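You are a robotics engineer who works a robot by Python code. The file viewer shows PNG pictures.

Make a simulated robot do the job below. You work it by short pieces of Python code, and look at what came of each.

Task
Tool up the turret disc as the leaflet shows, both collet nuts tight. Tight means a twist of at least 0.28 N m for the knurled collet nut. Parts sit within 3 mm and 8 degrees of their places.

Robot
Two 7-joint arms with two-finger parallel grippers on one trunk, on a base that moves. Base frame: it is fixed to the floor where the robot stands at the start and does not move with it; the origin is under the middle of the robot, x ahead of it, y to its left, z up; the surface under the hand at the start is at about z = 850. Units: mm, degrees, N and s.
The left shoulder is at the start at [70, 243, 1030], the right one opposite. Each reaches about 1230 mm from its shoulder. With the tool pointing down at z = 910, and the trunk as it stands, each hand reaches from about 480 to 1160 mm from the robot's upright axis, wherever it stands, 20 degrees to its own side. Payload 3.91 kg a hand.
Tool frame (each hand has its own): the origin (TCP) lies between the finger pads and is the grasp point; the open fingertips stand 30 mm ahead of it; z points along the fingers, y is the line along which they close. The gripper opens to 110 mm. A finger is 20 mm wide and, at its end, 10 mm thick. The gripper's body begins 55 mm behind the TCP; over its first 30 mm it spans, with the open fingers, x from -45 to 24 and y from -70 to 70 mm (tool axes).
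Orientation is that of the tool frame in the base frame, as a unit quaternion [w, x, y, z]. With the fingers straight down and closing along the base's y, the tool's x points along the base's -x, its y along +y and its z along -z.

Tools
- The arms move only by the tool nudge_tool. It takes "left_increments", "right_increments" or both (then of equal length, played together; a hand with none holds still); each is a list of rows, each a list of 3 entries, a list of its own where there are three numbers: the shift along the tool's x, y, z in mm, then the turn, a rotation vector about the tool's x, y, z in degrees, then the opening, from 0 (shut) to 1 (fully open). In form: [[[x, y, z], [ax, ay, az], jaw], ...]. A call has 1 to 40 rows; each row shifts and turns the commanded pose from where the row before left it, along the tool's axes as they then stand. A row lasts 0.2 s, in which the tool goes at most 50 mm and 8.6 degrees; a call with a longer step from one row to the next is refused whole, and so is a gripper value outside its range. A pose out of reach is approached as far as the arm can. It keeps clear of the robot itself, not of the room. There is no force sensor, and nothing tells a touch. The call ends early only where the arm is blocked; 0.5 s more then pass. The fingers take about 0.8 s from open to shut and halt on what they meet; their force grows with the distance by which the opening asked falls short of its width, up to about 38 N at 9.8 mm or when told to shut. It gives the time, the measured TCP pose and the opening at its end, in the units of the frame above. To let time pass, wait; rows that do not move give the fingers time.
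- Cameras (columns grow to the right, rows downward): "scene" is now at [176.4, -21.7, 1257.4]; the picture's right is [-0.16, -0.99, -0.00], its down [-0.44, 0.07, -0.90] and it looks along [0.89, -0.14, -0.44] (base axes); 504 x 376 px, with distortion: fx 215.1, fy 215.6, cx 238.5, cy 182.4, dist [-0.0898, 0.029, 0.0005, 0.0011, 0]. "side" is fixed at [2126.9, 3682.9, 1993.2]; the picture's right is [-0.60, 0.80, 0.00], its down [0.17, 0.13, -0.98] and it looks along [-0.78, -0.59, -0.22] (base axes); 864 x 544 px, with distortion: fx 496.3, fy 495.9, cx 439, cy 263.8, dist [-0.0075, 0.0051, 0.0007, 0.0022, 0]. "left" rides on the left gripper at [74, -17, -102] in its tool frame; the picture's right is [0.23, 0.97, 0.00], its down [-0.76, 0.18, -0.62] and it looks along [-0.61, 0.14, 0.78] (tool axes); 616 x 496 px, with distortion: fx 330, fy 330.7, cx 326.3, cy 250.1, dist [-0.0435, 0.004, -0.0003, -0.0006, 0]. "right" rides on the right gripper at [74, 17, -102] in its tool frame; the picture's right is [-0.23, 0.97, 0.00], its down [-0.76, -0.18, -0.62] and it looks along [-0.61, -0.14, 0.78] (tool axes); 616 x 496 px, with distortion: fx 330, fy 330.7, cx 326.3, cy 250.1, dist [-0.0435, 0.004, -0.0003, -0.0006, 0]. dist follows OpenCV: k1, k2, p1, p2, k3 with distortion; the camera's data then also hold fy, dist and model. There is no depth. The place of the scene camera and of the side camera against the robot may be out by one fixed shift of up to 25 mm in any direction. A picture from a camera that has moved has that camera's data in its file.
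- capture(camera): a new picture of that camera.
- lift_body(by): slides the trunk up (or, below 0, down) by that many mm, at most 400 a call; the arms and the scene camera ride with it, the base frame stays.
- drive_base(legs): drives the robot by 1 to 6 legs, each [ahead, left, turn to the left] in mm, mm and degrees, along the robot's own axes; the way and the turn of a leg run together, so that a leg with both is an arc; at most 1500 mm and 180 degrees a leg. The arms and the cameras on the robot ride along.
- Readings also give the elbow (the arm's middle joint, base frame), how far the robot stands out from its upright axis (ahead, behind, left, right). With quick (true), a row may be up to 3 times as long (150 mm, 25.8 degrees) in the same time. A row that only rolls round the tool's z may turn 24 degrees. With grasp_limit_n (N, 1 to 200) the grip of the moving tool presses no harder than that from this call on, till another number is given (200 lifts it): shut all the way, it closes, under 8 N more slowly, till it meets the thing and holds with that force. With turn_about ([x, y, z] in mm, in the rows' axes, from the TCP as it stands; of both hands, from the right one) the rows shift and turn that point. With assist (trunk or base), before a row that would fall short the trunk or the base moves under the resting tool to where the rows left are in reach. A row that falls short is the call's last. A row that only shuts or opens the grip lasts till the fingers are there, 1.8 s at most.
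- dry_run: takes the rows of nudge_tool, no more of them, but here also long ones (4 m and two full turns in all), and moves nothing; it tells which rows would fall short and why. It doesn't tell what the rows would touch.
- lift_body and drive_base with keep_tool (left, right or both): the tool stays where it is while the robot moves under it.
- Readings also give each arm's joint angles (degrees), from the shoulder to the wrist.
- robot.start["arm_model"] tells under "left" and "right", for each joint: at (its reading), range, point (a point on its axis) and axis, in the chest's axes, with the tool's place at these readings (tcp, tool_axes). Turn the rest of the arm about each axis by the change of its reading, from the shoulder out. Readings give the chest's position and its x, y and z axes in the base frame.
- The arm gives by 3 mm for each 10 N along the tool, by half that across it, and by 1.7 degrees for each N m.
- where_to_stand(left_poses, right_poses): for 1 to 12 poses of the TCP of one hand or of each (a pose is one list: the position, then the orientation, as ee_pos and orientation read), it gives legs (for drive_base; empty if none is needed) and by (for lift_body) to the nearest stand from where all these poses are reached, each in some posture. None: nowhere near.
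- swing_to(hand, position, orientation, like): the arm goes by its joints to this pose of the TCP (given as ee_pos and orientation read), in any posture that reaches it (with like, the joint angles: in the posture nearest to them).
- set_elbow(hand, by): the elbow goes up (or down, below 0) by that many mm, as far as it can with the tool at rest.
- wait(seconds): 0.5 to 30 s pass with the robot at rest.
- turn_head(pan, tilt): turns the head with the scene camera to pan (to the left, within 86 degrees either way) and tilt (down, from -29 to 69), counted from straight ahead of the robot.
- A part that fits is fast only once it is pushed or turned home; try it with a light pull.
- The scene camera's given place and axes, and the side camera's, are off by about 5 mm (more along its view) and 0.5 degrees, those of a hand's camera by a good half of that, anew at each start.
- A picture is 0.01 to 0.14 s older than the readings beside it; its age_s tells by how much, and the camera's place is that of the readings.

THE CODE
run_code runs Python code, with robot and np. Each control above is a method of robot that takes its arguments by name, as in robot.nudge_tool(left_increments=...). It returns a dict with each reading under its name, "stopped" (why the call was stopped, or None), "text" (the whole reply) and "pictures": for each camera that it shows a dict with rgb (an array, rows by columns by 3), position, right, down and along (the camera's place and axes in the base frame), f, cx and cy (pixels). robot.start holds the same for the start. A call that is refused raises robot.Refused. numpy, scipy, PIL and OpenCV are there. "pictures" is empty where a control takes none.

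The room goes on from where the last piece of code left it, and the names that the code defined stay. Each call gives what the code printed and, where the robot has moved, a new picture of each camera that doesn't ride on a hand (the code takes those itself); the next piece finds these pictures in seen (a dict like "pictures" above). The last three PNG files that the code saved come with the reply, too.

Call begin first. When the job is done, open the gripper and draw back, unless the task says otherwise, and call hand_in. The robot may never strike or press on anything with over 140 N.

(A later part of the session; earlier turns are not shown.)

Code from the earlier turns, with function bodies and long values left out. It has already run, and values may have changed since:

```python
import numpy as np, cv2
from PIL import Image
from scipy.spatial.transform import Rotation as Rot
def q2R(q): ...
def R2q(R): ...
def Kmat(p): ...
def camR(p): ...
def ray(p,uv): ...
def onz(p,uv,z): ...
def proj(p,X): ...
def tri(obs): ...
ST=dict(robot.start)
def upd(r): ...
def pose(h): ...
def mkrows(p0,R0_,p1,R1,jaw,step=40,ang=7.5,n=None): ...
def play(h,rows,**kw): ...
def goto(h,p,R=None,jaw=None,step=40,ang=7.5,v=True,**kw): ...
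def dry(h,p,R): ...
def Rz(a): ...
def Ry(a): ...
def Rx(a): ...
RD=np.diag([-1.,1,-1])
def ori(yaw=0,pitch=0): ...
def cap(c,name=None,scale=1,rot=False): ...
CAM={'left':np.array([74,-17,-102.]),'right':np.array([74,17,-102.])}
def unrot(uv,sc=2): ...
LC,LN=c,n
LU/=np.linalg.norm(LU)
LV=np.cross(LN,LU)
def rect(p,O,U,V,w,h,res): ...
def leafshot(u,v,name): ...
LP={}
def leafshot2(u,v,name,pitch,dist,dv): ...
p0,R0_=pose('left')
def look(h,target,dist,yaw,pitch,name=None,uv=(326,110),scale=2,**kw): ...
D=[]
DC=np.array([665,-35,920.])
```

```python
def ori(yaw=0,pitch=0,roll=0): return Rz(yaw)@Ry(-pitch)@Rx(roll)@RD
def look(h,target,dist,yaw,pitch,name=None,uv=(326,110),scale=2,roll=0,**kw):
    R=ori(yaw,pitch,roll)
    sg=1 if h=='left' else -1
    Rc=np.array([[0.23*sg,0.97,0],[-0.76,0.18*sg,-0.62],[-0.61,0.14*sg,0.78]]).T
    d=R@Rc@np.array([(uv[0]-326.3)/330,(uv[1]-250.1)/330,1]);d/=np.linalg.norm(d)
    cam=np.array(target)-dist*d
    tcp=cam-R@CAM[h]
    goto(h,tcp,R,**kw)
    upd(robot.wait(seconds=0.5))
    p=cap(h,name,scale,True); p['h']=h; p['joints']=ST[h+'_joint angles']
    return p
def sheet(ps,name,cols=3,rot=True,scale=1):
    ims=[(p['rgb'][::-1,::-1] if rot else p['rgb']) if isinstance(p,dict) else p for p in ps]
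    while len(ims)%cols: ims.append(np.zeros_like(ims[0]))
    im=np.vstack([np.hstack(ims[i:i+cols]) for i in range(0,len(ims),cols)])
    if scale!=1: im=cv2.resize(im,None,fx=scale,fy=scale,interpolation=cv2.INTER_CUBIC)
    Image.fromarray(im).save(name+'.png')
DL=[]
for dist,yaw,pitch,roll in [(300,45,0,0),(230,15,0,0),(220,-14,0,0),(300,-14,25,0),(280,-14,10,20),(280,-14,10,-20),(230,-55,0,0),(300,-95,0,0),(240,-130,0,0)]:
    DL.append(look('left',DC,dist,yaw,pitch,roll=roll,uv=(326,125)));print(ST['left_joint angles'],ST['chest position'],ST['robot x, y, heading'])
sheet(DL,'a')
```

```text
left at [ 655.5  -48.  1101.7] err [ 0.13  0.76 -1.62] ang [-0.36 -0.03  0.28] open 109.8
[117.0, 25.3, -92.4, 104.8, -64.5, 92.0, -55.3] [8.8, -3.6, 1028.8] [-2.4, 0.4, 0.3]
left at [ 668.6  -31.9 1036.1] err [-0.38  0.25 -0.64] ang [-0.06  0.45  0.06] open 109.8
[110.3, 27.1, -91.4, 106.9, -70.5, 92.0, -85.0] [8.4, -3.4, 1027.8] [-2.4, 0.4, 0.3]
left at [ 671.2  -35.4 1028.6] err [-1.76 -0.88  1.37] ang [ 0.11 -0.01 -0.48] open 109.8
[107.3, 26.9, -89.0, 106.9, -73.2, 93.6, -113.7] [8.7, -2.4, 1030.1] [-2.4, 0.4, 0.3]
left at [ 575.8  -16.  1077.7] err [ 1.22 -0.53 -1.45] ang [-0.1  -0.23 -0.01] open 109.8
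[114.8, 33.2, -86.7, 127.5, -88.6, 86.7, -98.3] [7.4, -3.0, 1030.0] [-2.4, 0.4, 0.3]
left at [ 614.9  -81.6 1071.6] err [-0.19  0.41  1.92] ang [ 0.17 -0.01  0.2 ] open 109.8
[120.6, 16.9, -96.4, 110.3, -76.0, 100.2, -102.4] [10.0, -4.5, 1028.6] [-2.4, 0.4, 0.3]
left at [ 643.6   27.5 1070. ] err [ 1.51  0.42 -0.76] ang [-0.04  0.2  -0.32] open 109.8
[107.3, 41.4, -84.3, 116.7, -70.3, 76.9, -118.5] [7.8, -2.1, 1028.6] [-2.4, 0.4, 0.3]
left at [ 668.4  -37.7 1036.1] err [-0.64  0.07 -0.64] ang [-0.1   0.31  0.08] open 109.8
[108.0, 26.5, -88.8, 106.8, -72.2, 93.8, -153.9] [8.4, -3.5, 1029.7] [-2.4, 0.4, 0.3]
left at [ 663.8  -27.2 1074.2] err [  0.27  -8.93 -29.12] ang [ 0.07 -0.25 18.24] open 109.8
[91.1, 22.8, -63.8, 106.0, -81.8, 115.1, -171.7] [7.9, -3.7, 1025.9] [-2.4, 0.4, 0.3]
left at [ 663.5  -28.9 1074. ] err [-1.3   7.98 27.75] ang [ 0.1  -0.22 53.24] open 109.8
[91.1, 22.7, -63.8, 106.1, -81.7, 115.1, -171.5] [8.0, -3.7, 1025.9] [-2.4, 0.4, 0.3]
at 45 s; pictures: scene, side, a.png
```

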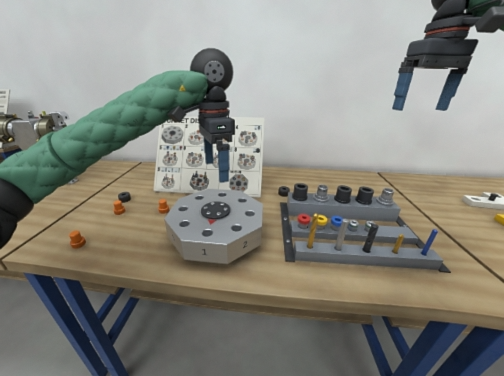

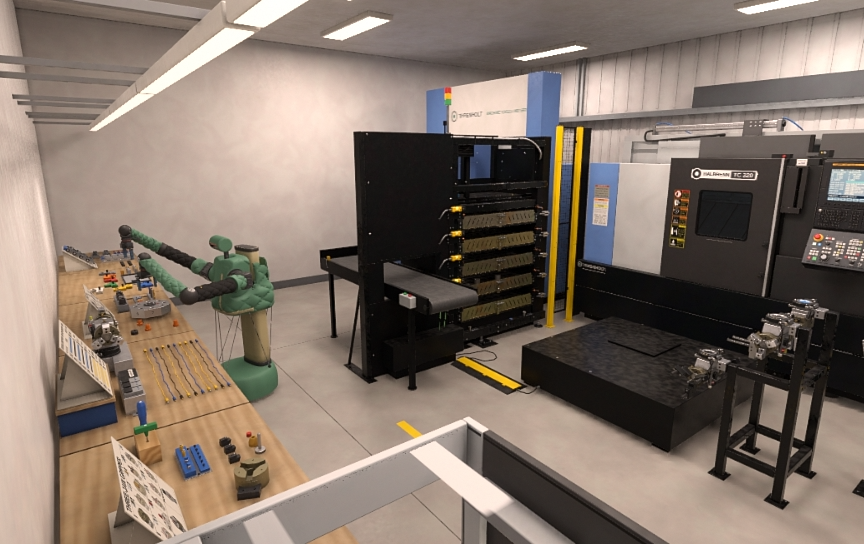

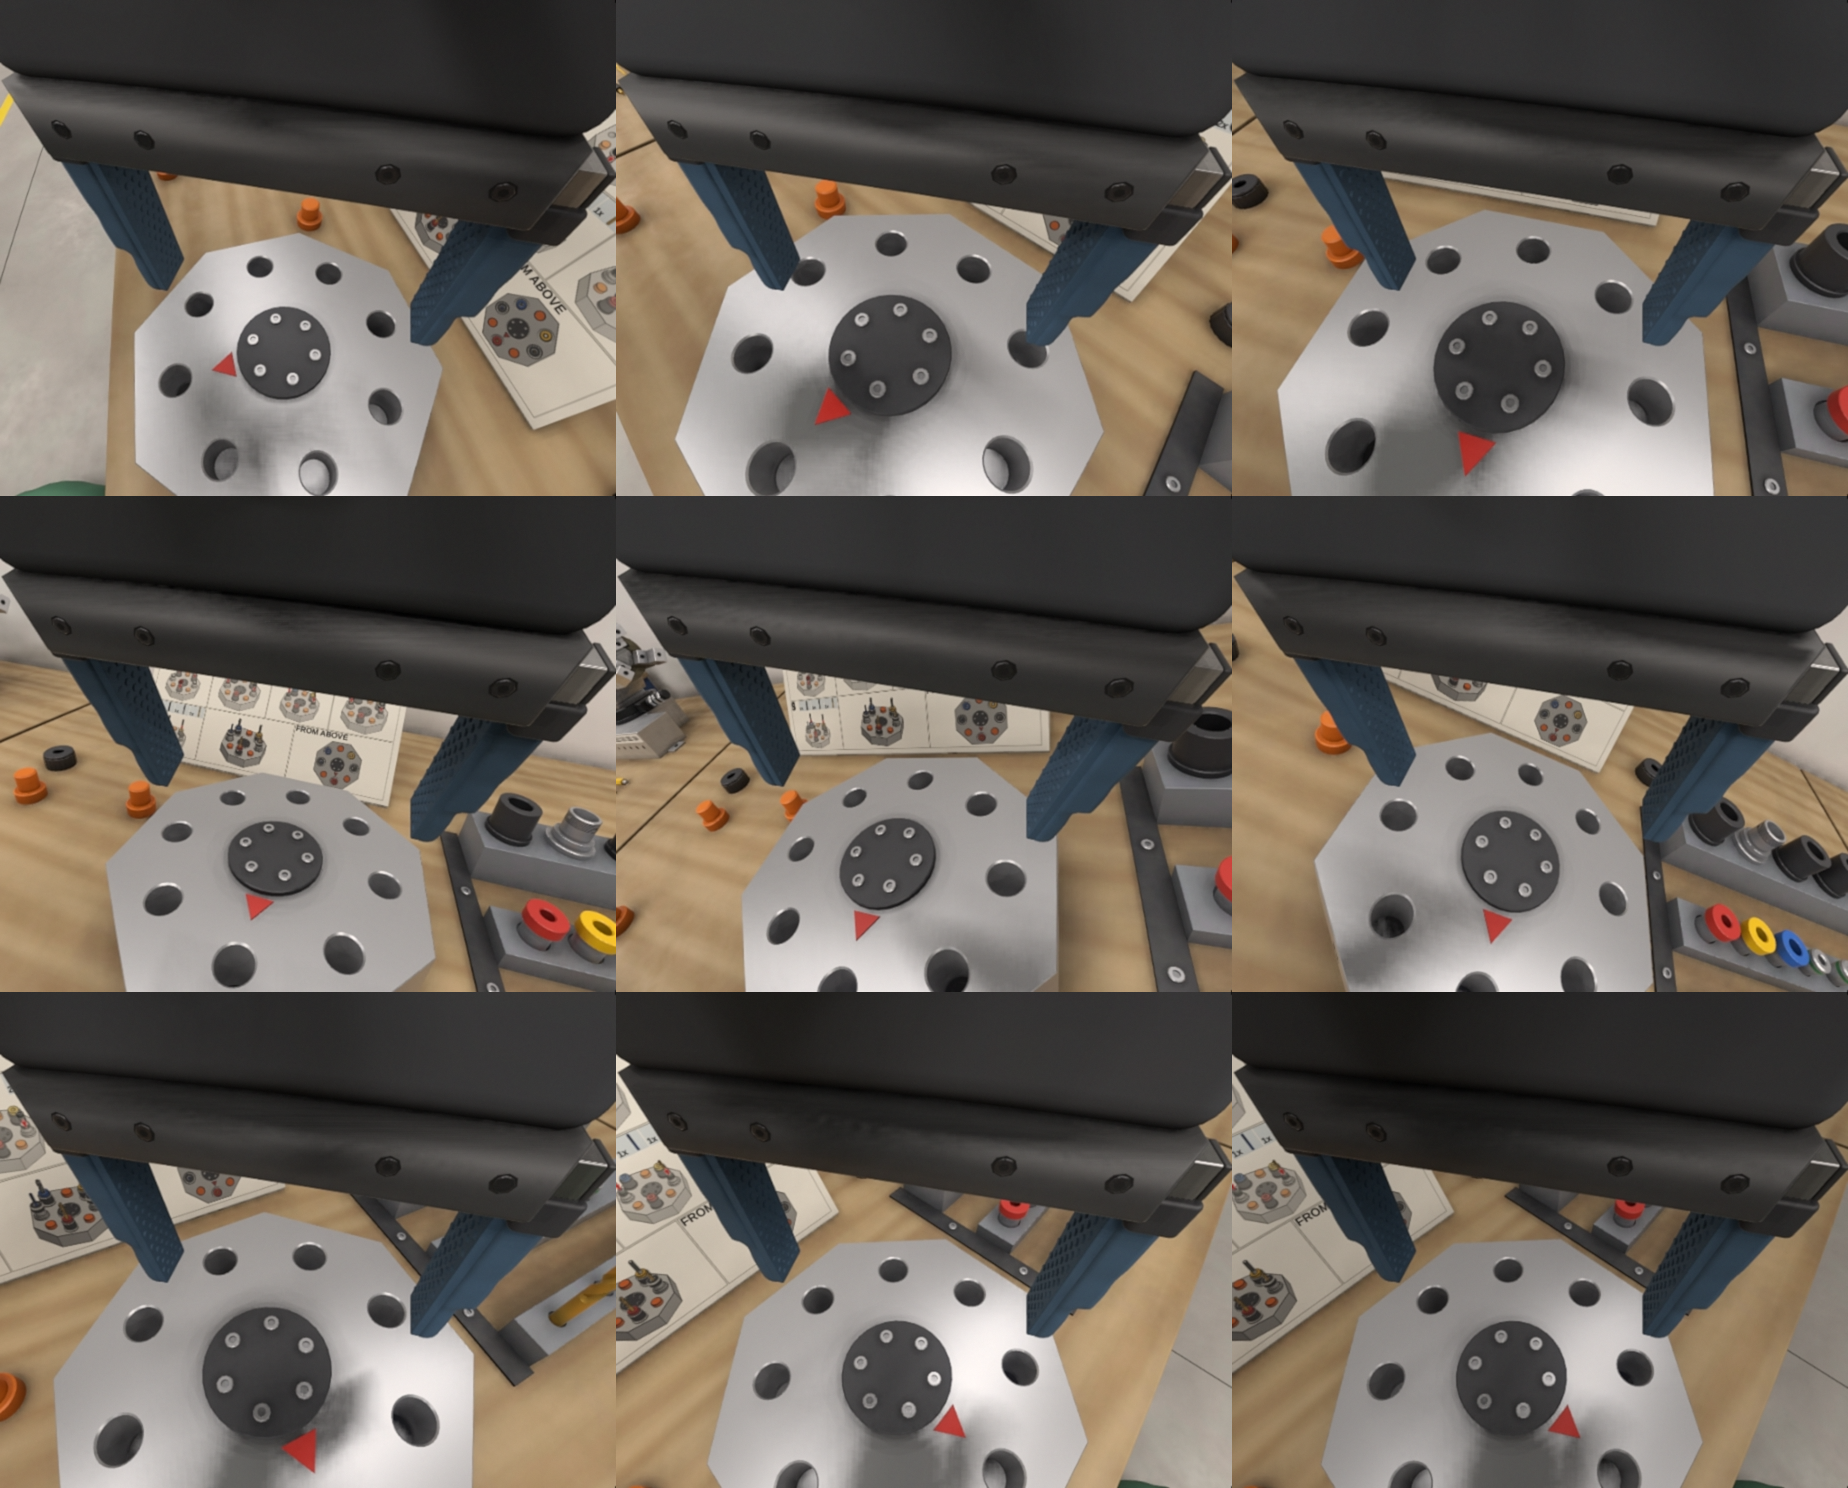

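```python
goto('left',[660,-30,1090],ori(0))
for dist,yaw,pitch,roll in [(280,80,0,0),(240,115,0,0),(300,155,0,0)]:
    DL.append(look('left',DC,dist,yaw,pitch,roll=roll,uv=(326,125)));print(ST['left_joint angles'])
goto('left',[700,100,1090],ori(60))
PL=[]
PL.append(look('left',[780,270,860],330,0,0,uv=(326,125)))
PL.append(look('left',[780,270,860],300,60,10,uv=(326,125)))
PL.append(look('left',[780,270,860],300,-40,15,uv=(326,125)))
sheet(DL[-3:]+PL,'a')
```

```text
left at [ 661.3  -29.1 1091.6] err [1.3 0.9 1.6] ang [0.11 0.23 0.11] open 109.8
left at [ 664.   -46.3 1082.7] err [-0.75 -0.68 -1.6 ] ang [-0.09 -0.07 -0.39] open 109.8
[115.1, 25.4, -92.4, 104.5, -66.3, 92.2, -21.4]
left at [ 663.4  -34.8 1046.9] err [ 0.02 -0.77  0.65] ang [0. 0. 0.] open 109.8
[117.2, 26.5, -98.5, 107.2, -66.1, 86.7, 13.4]
left at [ 680.2  -39.6 1102.7] err [-1.03 -0.26 -0.62] ang [ 0.2  -0.16  0.29] open 109.8
[123.8, 24.6, -101.8, 102.0, -60.3, 87.0, 48.6]
left at [ 700.7  100.2 1089.1] err [ 0.7  0.2 -0.9] ang [-0.27  0.24 -0.16] open 109.8
left at [ 754.4  266.7 1072.9] err [-0.01  1.62  1.05] ang [0.11 0.46 0.23] open 109.8
left at [ 758.9  226.  1038. ] err [ 0.43 -0.86  0.34] ang [-0.03 -0.08 -0.03] open 109.8
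left at [ 727.6  311.1 1032. ] err [-1.94  2.57 -0.79] ang [ 0.06 -0.06  0.03] open 109.8
at 67 s; pictures: scene, side, a.png
```

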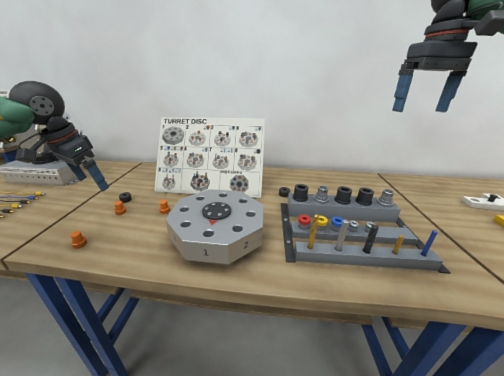

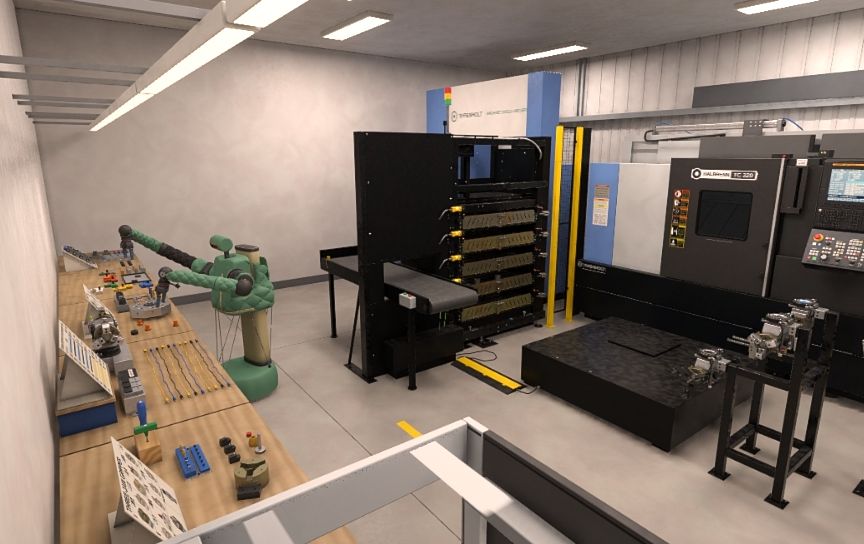

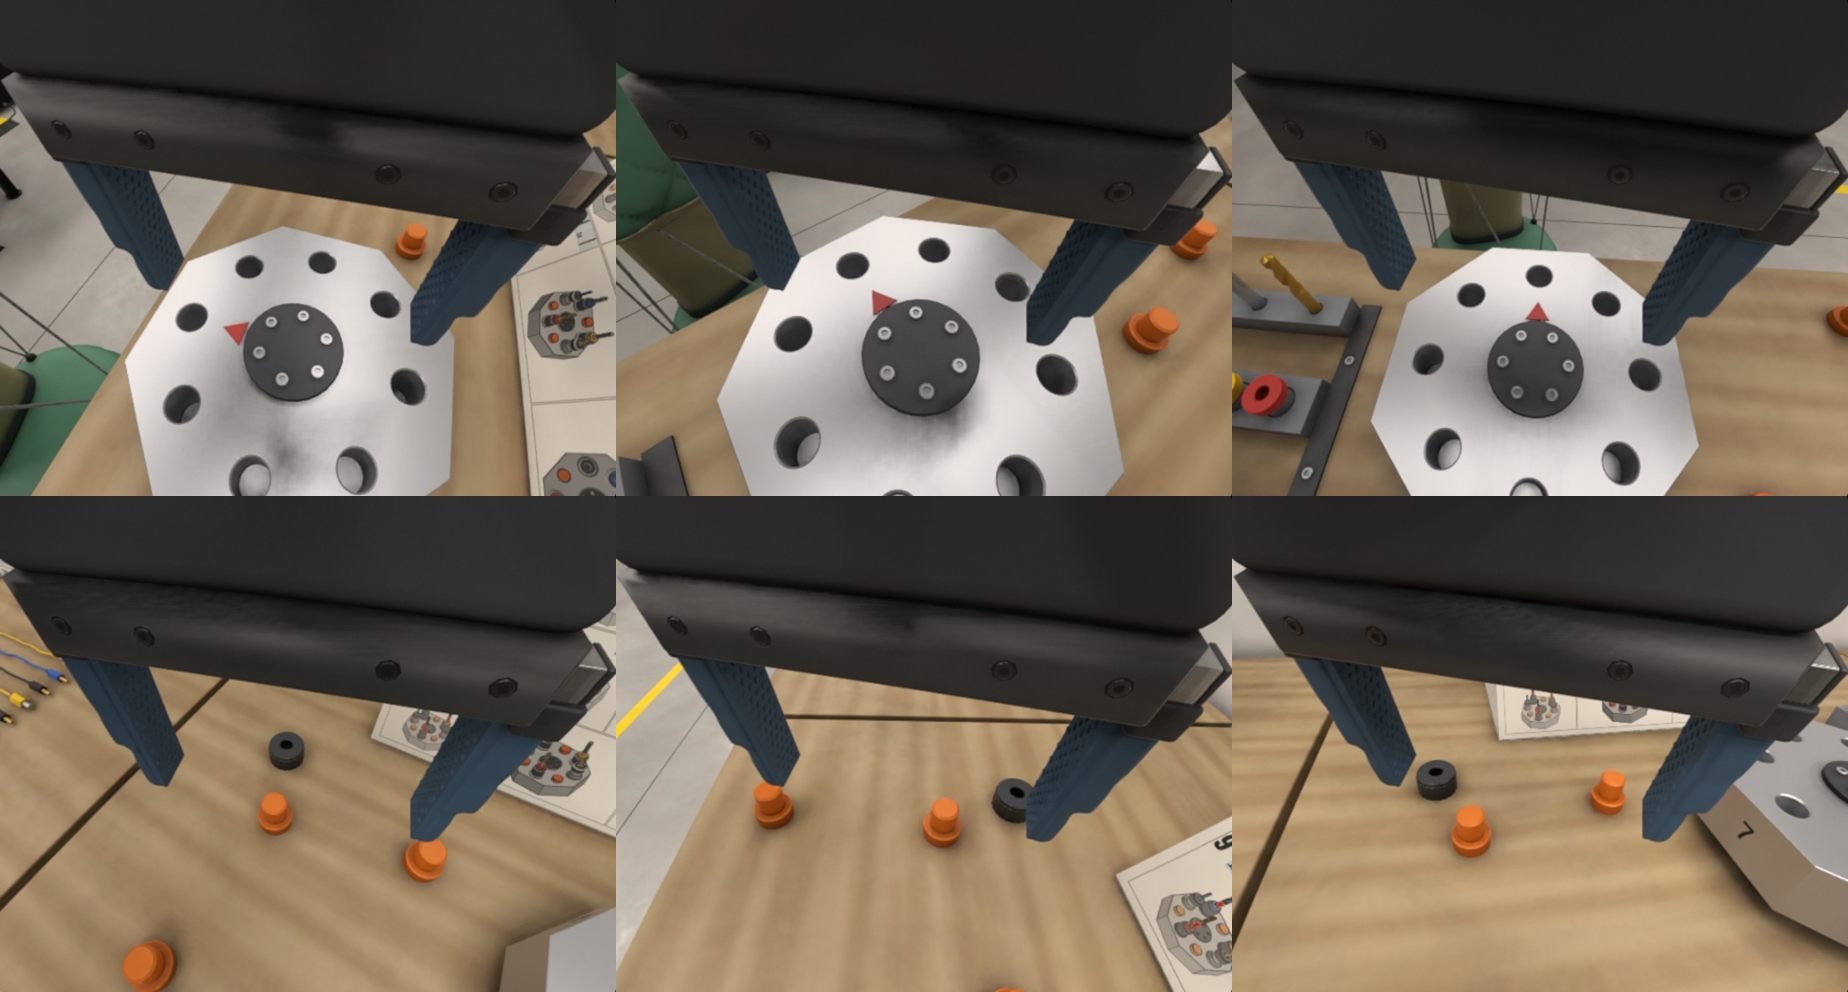

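```python
goto('left',[700,330,1120],ori(0))
RK=[]
RK.append(look('right',[600,-400,900],370,-14,0,'a',uv=(326,115)));print(ST['right_joint angles'])
RK.append(look('right',[640,-370,900],290,-14,0,'b',uv=(326,125)));print(ST['right_joint angles'])
RK.append(look('right',[520,-380,910],330,-14,30,'c',uv=(326,125)));print(ST['right_joint angles'])
```

```text
left at [ 701.   329.3 1121. ] err [ 1.  -0.7  1. ] ang [ 0.23 -0.23  0.11] open 109.8
right at [ 575.2 -388.9 1152.9] err [ 1.38 -1.67  0.13] ang [-0.03 -0.23  0.11] open 109.8
[137.2, 68.4, -107.0, 117.1, -62.7, 106.0, -116.1]
right at [ 624.6 -362.5 1074.3] err [-3.05  1.6   0.49] ang [-0.14 -0.21  0.11] open 109.8
[129.4, 65.6, -108.9, 117.2, -68.6, 97.9, -115.6]
right at [ 453.7 -349.2 1081. ] err [56.56 -5.46  0.26] ang [ 2.11  6.94 -0.45] open 109.8
[138.2, 79.4, -102.3, 144.7, -79.0, 98.6, -101.7]
at 75 s; pictures: scene, side, a.png, b.png, c.png
```

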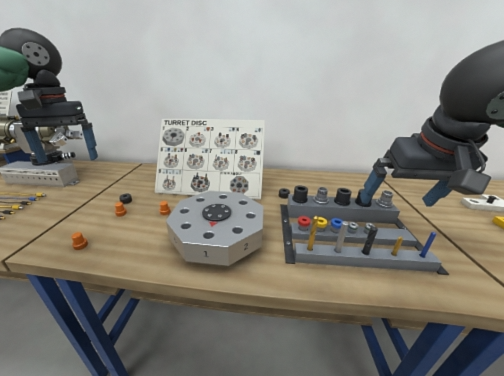

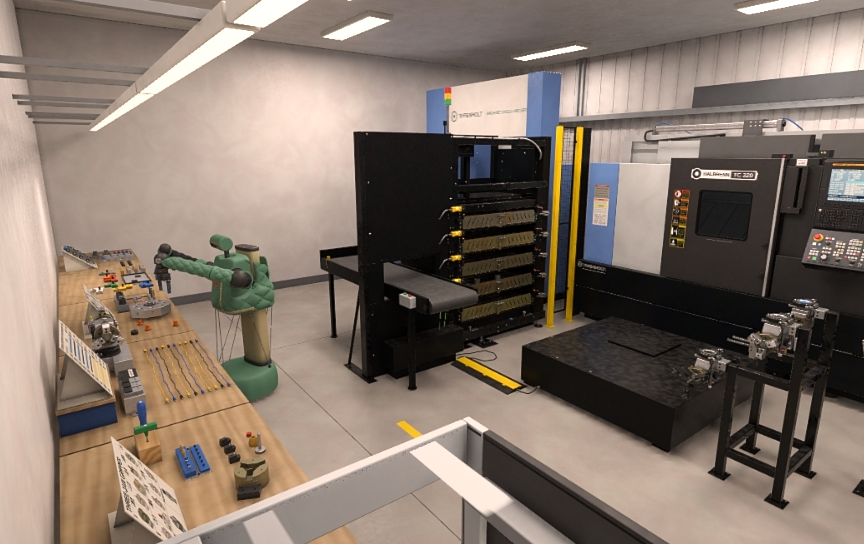

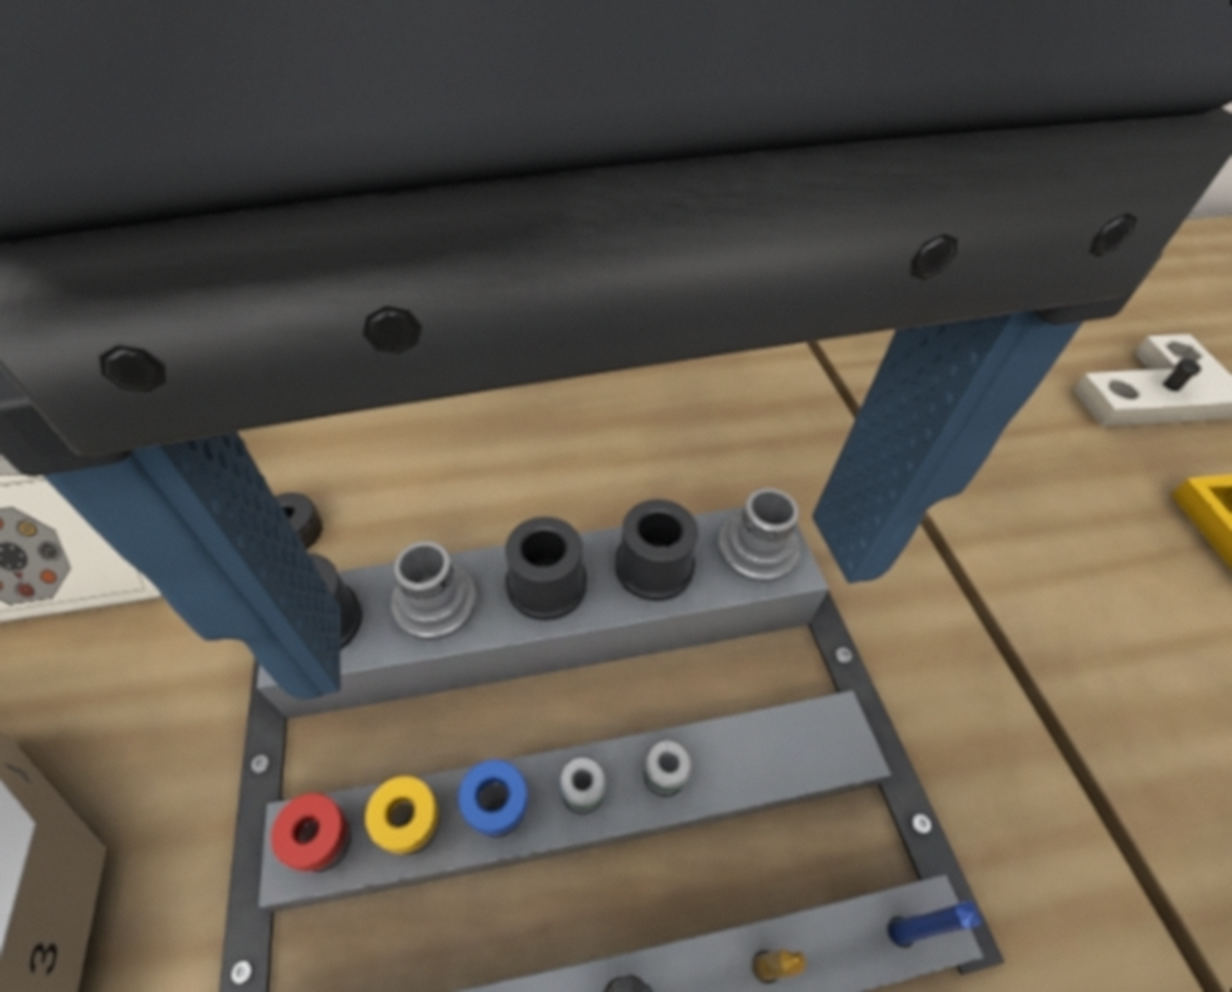

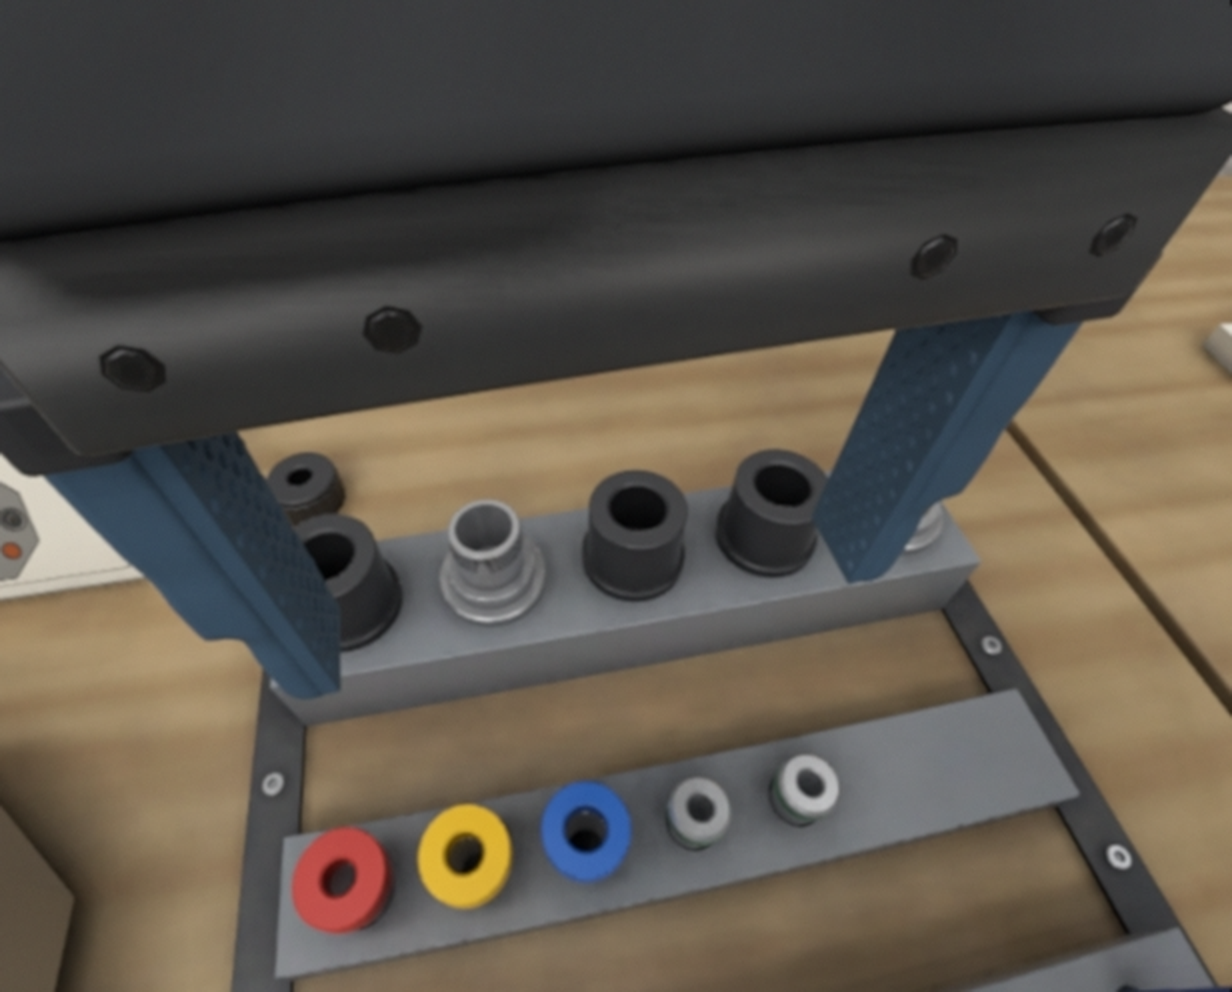

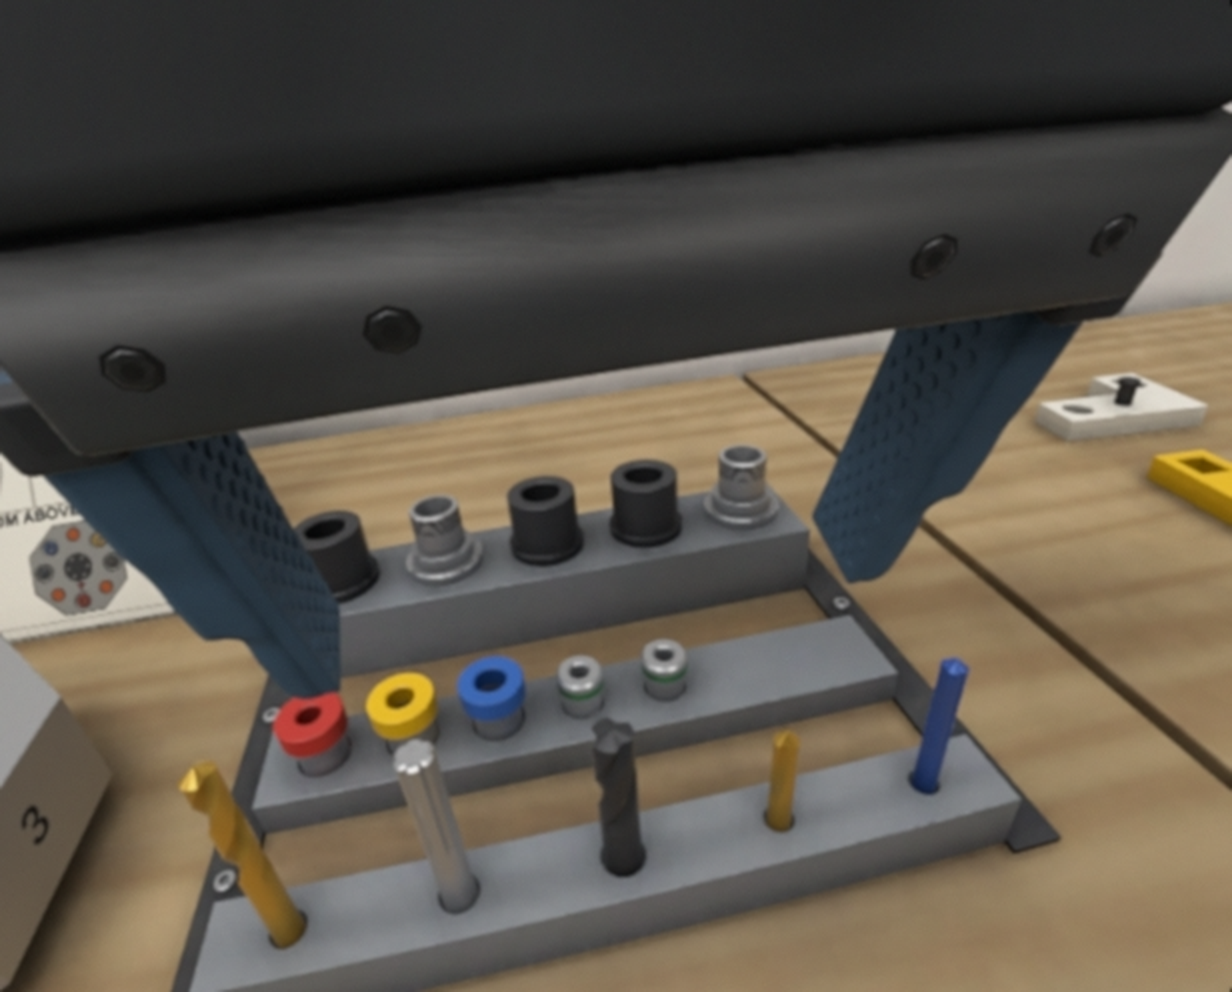

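```python
goto('right',[560,-300,1110],ori(0))
DR=[]
for dist,yaw,pitch,roll in [(310,0,0,0),(230,40,0,0),(290,70,0,0),(300,-14,25,0),(280,-14,10,20),(280,-14,10,-20),(220,-20,0,0),(300,-55,0,0),(230,-95,0,0),(290,-130,0,0),(250,-165,0,0),(300,-90,15,10)]:
    DR.append(look('right',DC,dist,yaw,pitch,roll=roll,uv=(326,125)));print(ST['right_joint angles'])
sheet(DR,'a',cols=4,scale=0.75)
```

```text
right at [ 560.4 -298.2 1109.8] err [ 0.4  1.8 -0.2] ang [-0.23  0.34  0.23] open 109.8
right at [ 643.5  -30.4 1112.4] err [-2.06  0.5  -0.43] ang [0.23 0.11 0.23] open 109.8
[127.5, 32.1, -103.6, 109.4, -58.4, 86.9, -107.6]
right at [ 671.9  -32.9 1037.3] err [2.45 0.12 0.56] ang [ 0.    0.   -0.12] open 109.8
[118.6, 32.9, -101.6, 110.1, -66.6, 86.1, -145.9]
right at [ 657.3  -46.5 1093. ] err [-0.54  0.16 -0.81] ang [-0.03 -0.16 -0.11] open 109.8
[108.1, 34.5, -82.3, 109.7, -70.2, 101.2, -171.8]
right at [ 574.8   -9.5 1078.5] err [-1.41 -0.16 -0.7 ] ang [ 0.06 -0.    0.49] open 109.8
[118.0, 31.6, -89.5, 126.7, -86.1, 95.6, -72.4]
right at [ 616.3  -78.9 1071.9] err [ 0.49 -0.24  0.97] ang [-0.01 -0.15 -0.32] open 109.8
[107.7, 47.0, -82.0, 125.1, -79.9, 80.5, -86.7]
right at [ 643.7   30.1 1071. ] err [ 0.46 -0.23  1.45] ang [ 0.29  0.15 -0.3 ] open 109.8
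[121.9, 19.7, -101.2, 106.5, -68.8, 103.1, -82.4]
right at [ 673.3  -43.1 1026.3] err [ 1.77 -3.57 -0.93] ang [-0.11  0.02  0.08] open 109.8
[114.4, 34.3, -97.7, 110.7, -69.4, 88.8, -85.3]
right at [ 658.4  -18.8 1104. ] err [0.02 0.79 0.68] ang [ 0.21  0.15 -0.03] open 109.8
[122.4, 31.3, -98.8, 107.6, -61.6, 89.7, -50.9]
right at [ 663.2  -38.5 1037.6] err [-0.05  1.04  0.86] ang [ 0.17  0.15 -0.35] open 109.8
[123.8, 32.6, -107.3, 111.2, -63.3, 82.1, -12.4]
right at [ 675.3  -27.8 1093.3] err [-0.42 -1.31 -0.51] ang [-0.37 -0.3  -0.1 ] open 109.8
[130.1, 29.7, -110.3, 106.7, -57.5, 82.5, 18.6]
right at [ 665.6  -34.7 1057.1] err [-0.71 -0.03  1.33] ang [-0.01  0.11 -0.07] open 109.8
[133.4, 29.0, -117.7, 109.9, -55.7, 75.5, 52.1]
right at [ 637.3   28.6 1089.1] err [ 0.76  0.86 -1.61] ang [ 0.1  -0.09 -0.23] open 109.8
[130.6, 21.2, -107.2, 109.9, -67.6, 90.5, -10.7]
at 106 s; pictures: scene, side, a.png
```

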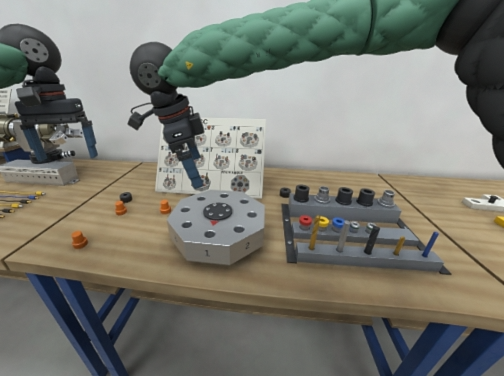

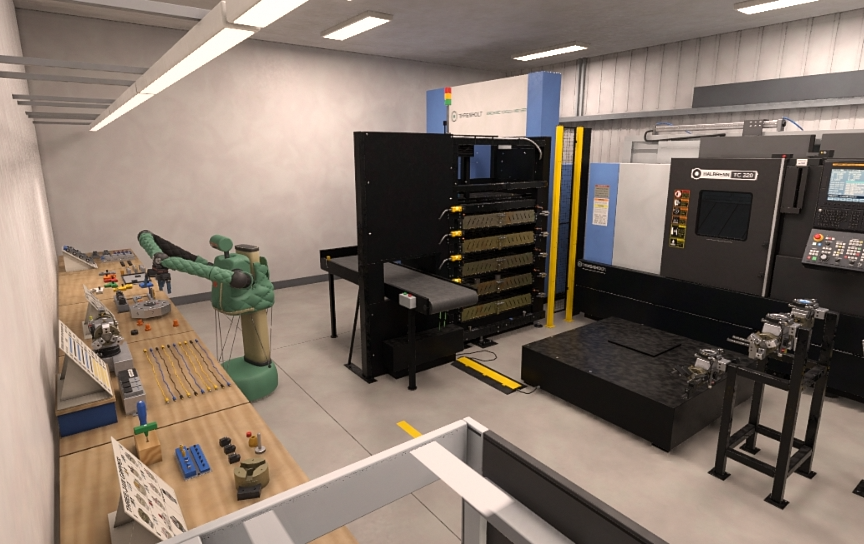

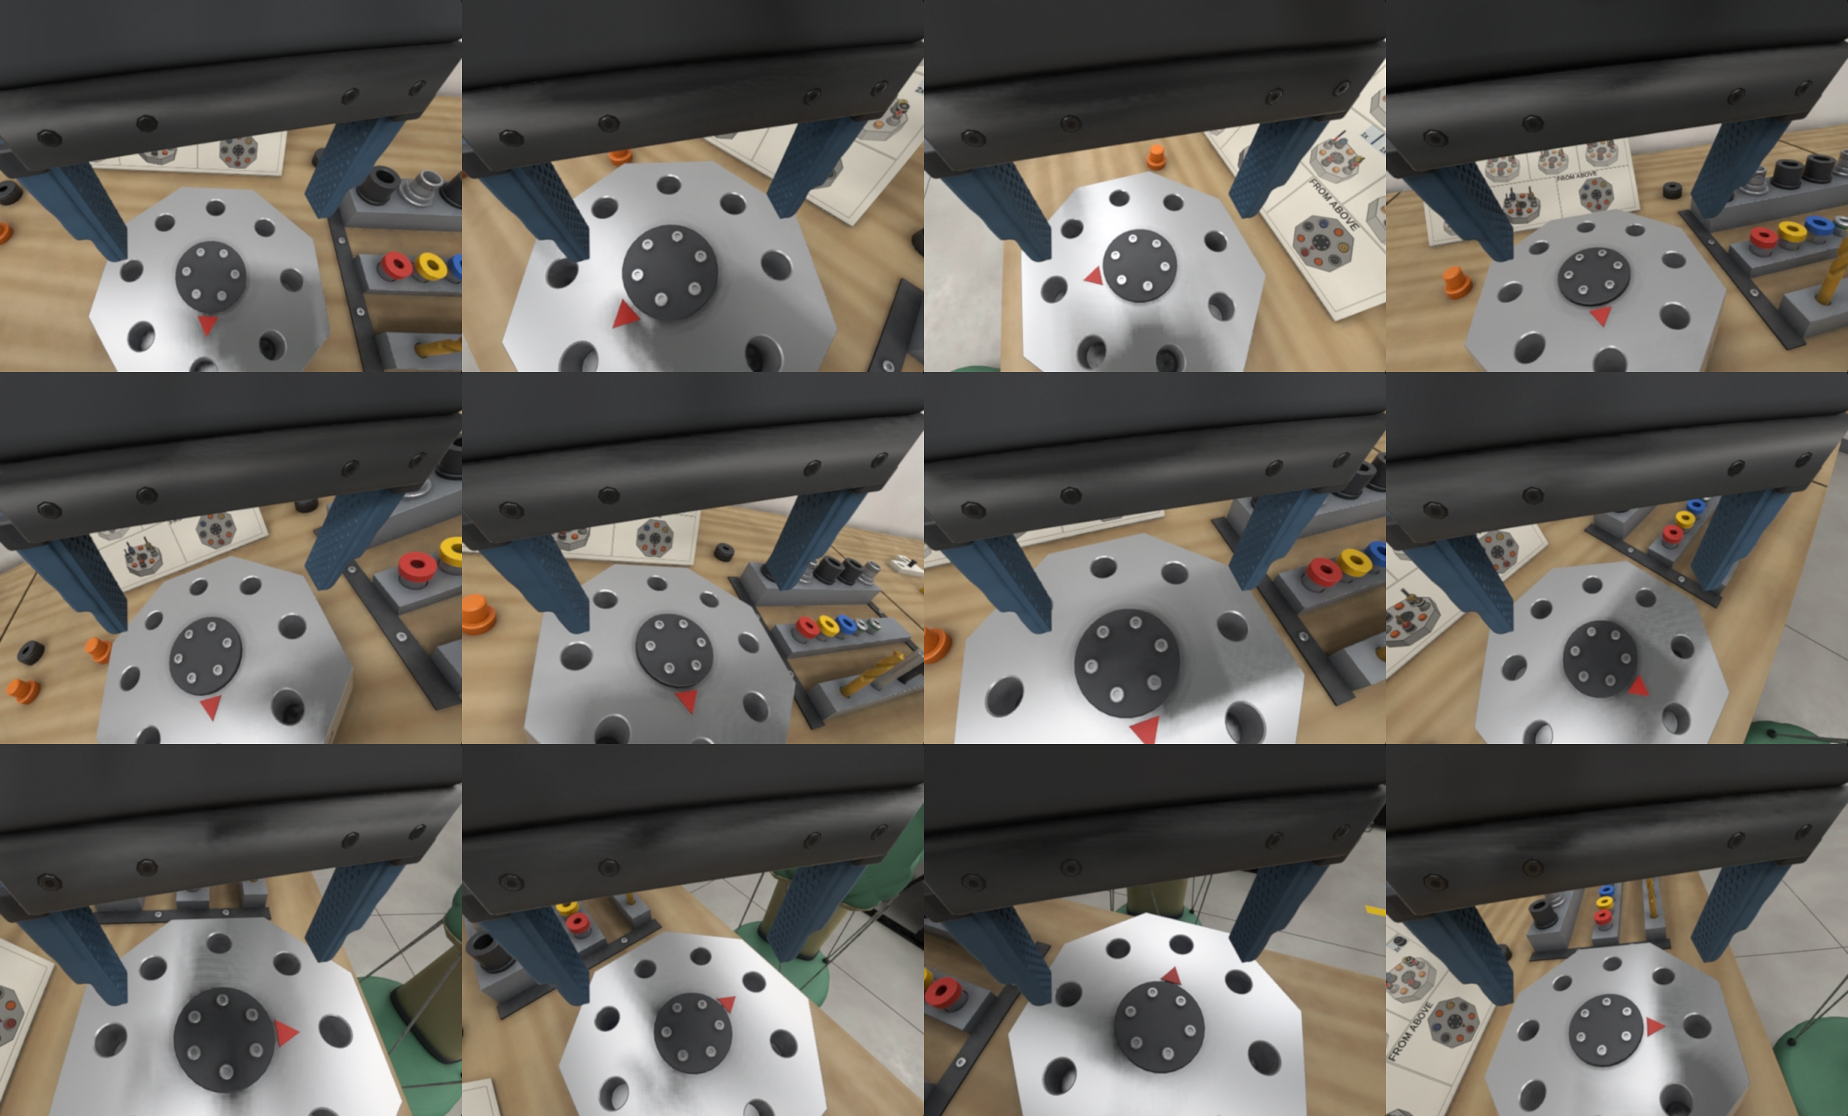

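```python
o0={5:(600,588),6:(470,603),7:(372,705),8:(363,865),2:(665,960),3:(752,809),4:(712,661),'c56':(528,522),'c78':(258,793),'c45':(703,560),'tip':(512,902)}
o1={4:(597,609),5:(465,628),6:(364,736),7:(357,906),3:(714,685),2:(758,839),'c45':(524,542),'c56':(350,624),'tip':(629,921)}
o2={7:(481,614),6:(604,605),5:(712,666),4:(762,791),3:(686,929),8:(385,696),1:(373,839),'c56':(699,586),'c45':(828,714),'c78':(378,608),'tip':(443,803)}
H={}
for k in [2,3,4,5,6,7,8,'c56','c45','c78','tip']:
    ob=[(D[i],unrot(o[k])) for i,o in enumerate([o0,o1,o2]) if k in o]
    X,e=tri(ob);H[k]=X;print(k,X,e)
c=(H[2]+H[6]+H[3]+H[7]+H[4]+H[8])/6;print(c)
for k in H: d=H[k]-c;print(k,np.hypot(*d[:2]),np.degrees(np.arctan2(d[1],d[0])))
# camera in tool frame as given
for p in DL[:3]+DR[:3]:
    print(p['Rt'].T@(p['position']-p['tcp']), Rot.from_matrix(p['Rt'].T@camR(p)).as_rotvec(degrees=True))
```

```text
2 [588.7  -63.83 928.56] [array([-0.5,  1.6]), array([-0.6, -1.4])]
3 [ 643.96 -109.09  922.47] [array([-1. ,  0.8]), array([-0. , -1.1]), array([0.2, 0.3])]
4 [ 714.62 -100.96  922.5 ] [array([-1. ,  0.7]), array([ 0.1, -0.8]), array([0.4, 0.1])]
5 [756.71 -45.17 924.54] [array([-0.8,  0.3]), array([ 0.2, -0.7]), array([0.2, 0.2])]
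6 [748.97  24.64 924.22] [array([-1.2,  0.4]), array([ 0.4, -1.2]), array([0.1, 0.3])]
7 [693.89  68.41 923.83] [array([-1.1,  0.6]), array([ 0.1, -2. ]), array([-0.3,  0.3])]
8 [624.48  62.52 919.76] [array([-0.4,  0.7]), array([ 0.6, -0.2])]
c56 [802.48  -5.07 923.88] [array([-1.2,  0.6]), array([ 0.4, -1. ]), array([0.4, 0.2])]
c45 [ 773.98 -104.13  923.56] [array([-1. ,  0.2]), array([ 0.4, -0.2]), array([0.7, 0. ])]
c78 [655.22 116.39 919.02] [array([-1. ,  1.6]), array([ 1.3, -0.3])]
tip [609.81  -3.86 924.22] [array([-1.5,  1.1]), array([-0. , -1.9]), array([0.1, 0.3])]
[669.1  -19.72 923.56]
2 91.70824302097982 -151.24842506320286
3 92.8394539948098 -105.7132087855781
4 93.1224552378565 -60.73722397831045
5 91.23306415778116 -16.202856840445293
6 91.36007473456989 29.046826607849372
7 91.54245268359698 74.29335576469911
8 93.56727006058107 118.48548544220974
c56 134.1774277740387 6.264623019144063
c45 134.63198130271425 -38.83110101299762
c78 136.81192949524373 95.82501908662437
tip 61.377396558926655 165.0278877659504
[  73.9   -17.8  -101.43] [-32.5  -25.61  73.79]
[  74.26  -16.96 -104.13] [-32.45 -25.83  73.79]
[  72.43  -15.76 -100.91] [-32.54 -25.89  73.74]
[  73.53   17.9  -100.82] [-27.37 -34.62  98.61]
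[  74.33   16.62 -102.4 ] [-27.33 -34.54  98.8 ]
[  74.19   17.79 -101.49] [-27.38 -34.58  98.61]
at 106 s; pictures: none, as the robot has not moved
```

```python
EX=np.array([0,-1.,0]);EY=np.array([1.,0,0])
ims=[rect(p,np.array([669,-20,923.]),EX,EY,290,290,2.4) for p in [DL[1],DL[2],DL[10],DR[8]]]
sheet(ims,'a',cols=2)
p=DL[2];Image.fromarray(cv2.resize(p['rgb'][::-1,::-1][280:496,60:480],None,fx=3.5,fy=3.5,interpolation=cv2.INTER_CUBIC)).save('b.png')
```

```text
at 106 s; pictures: a.png, b.png
```

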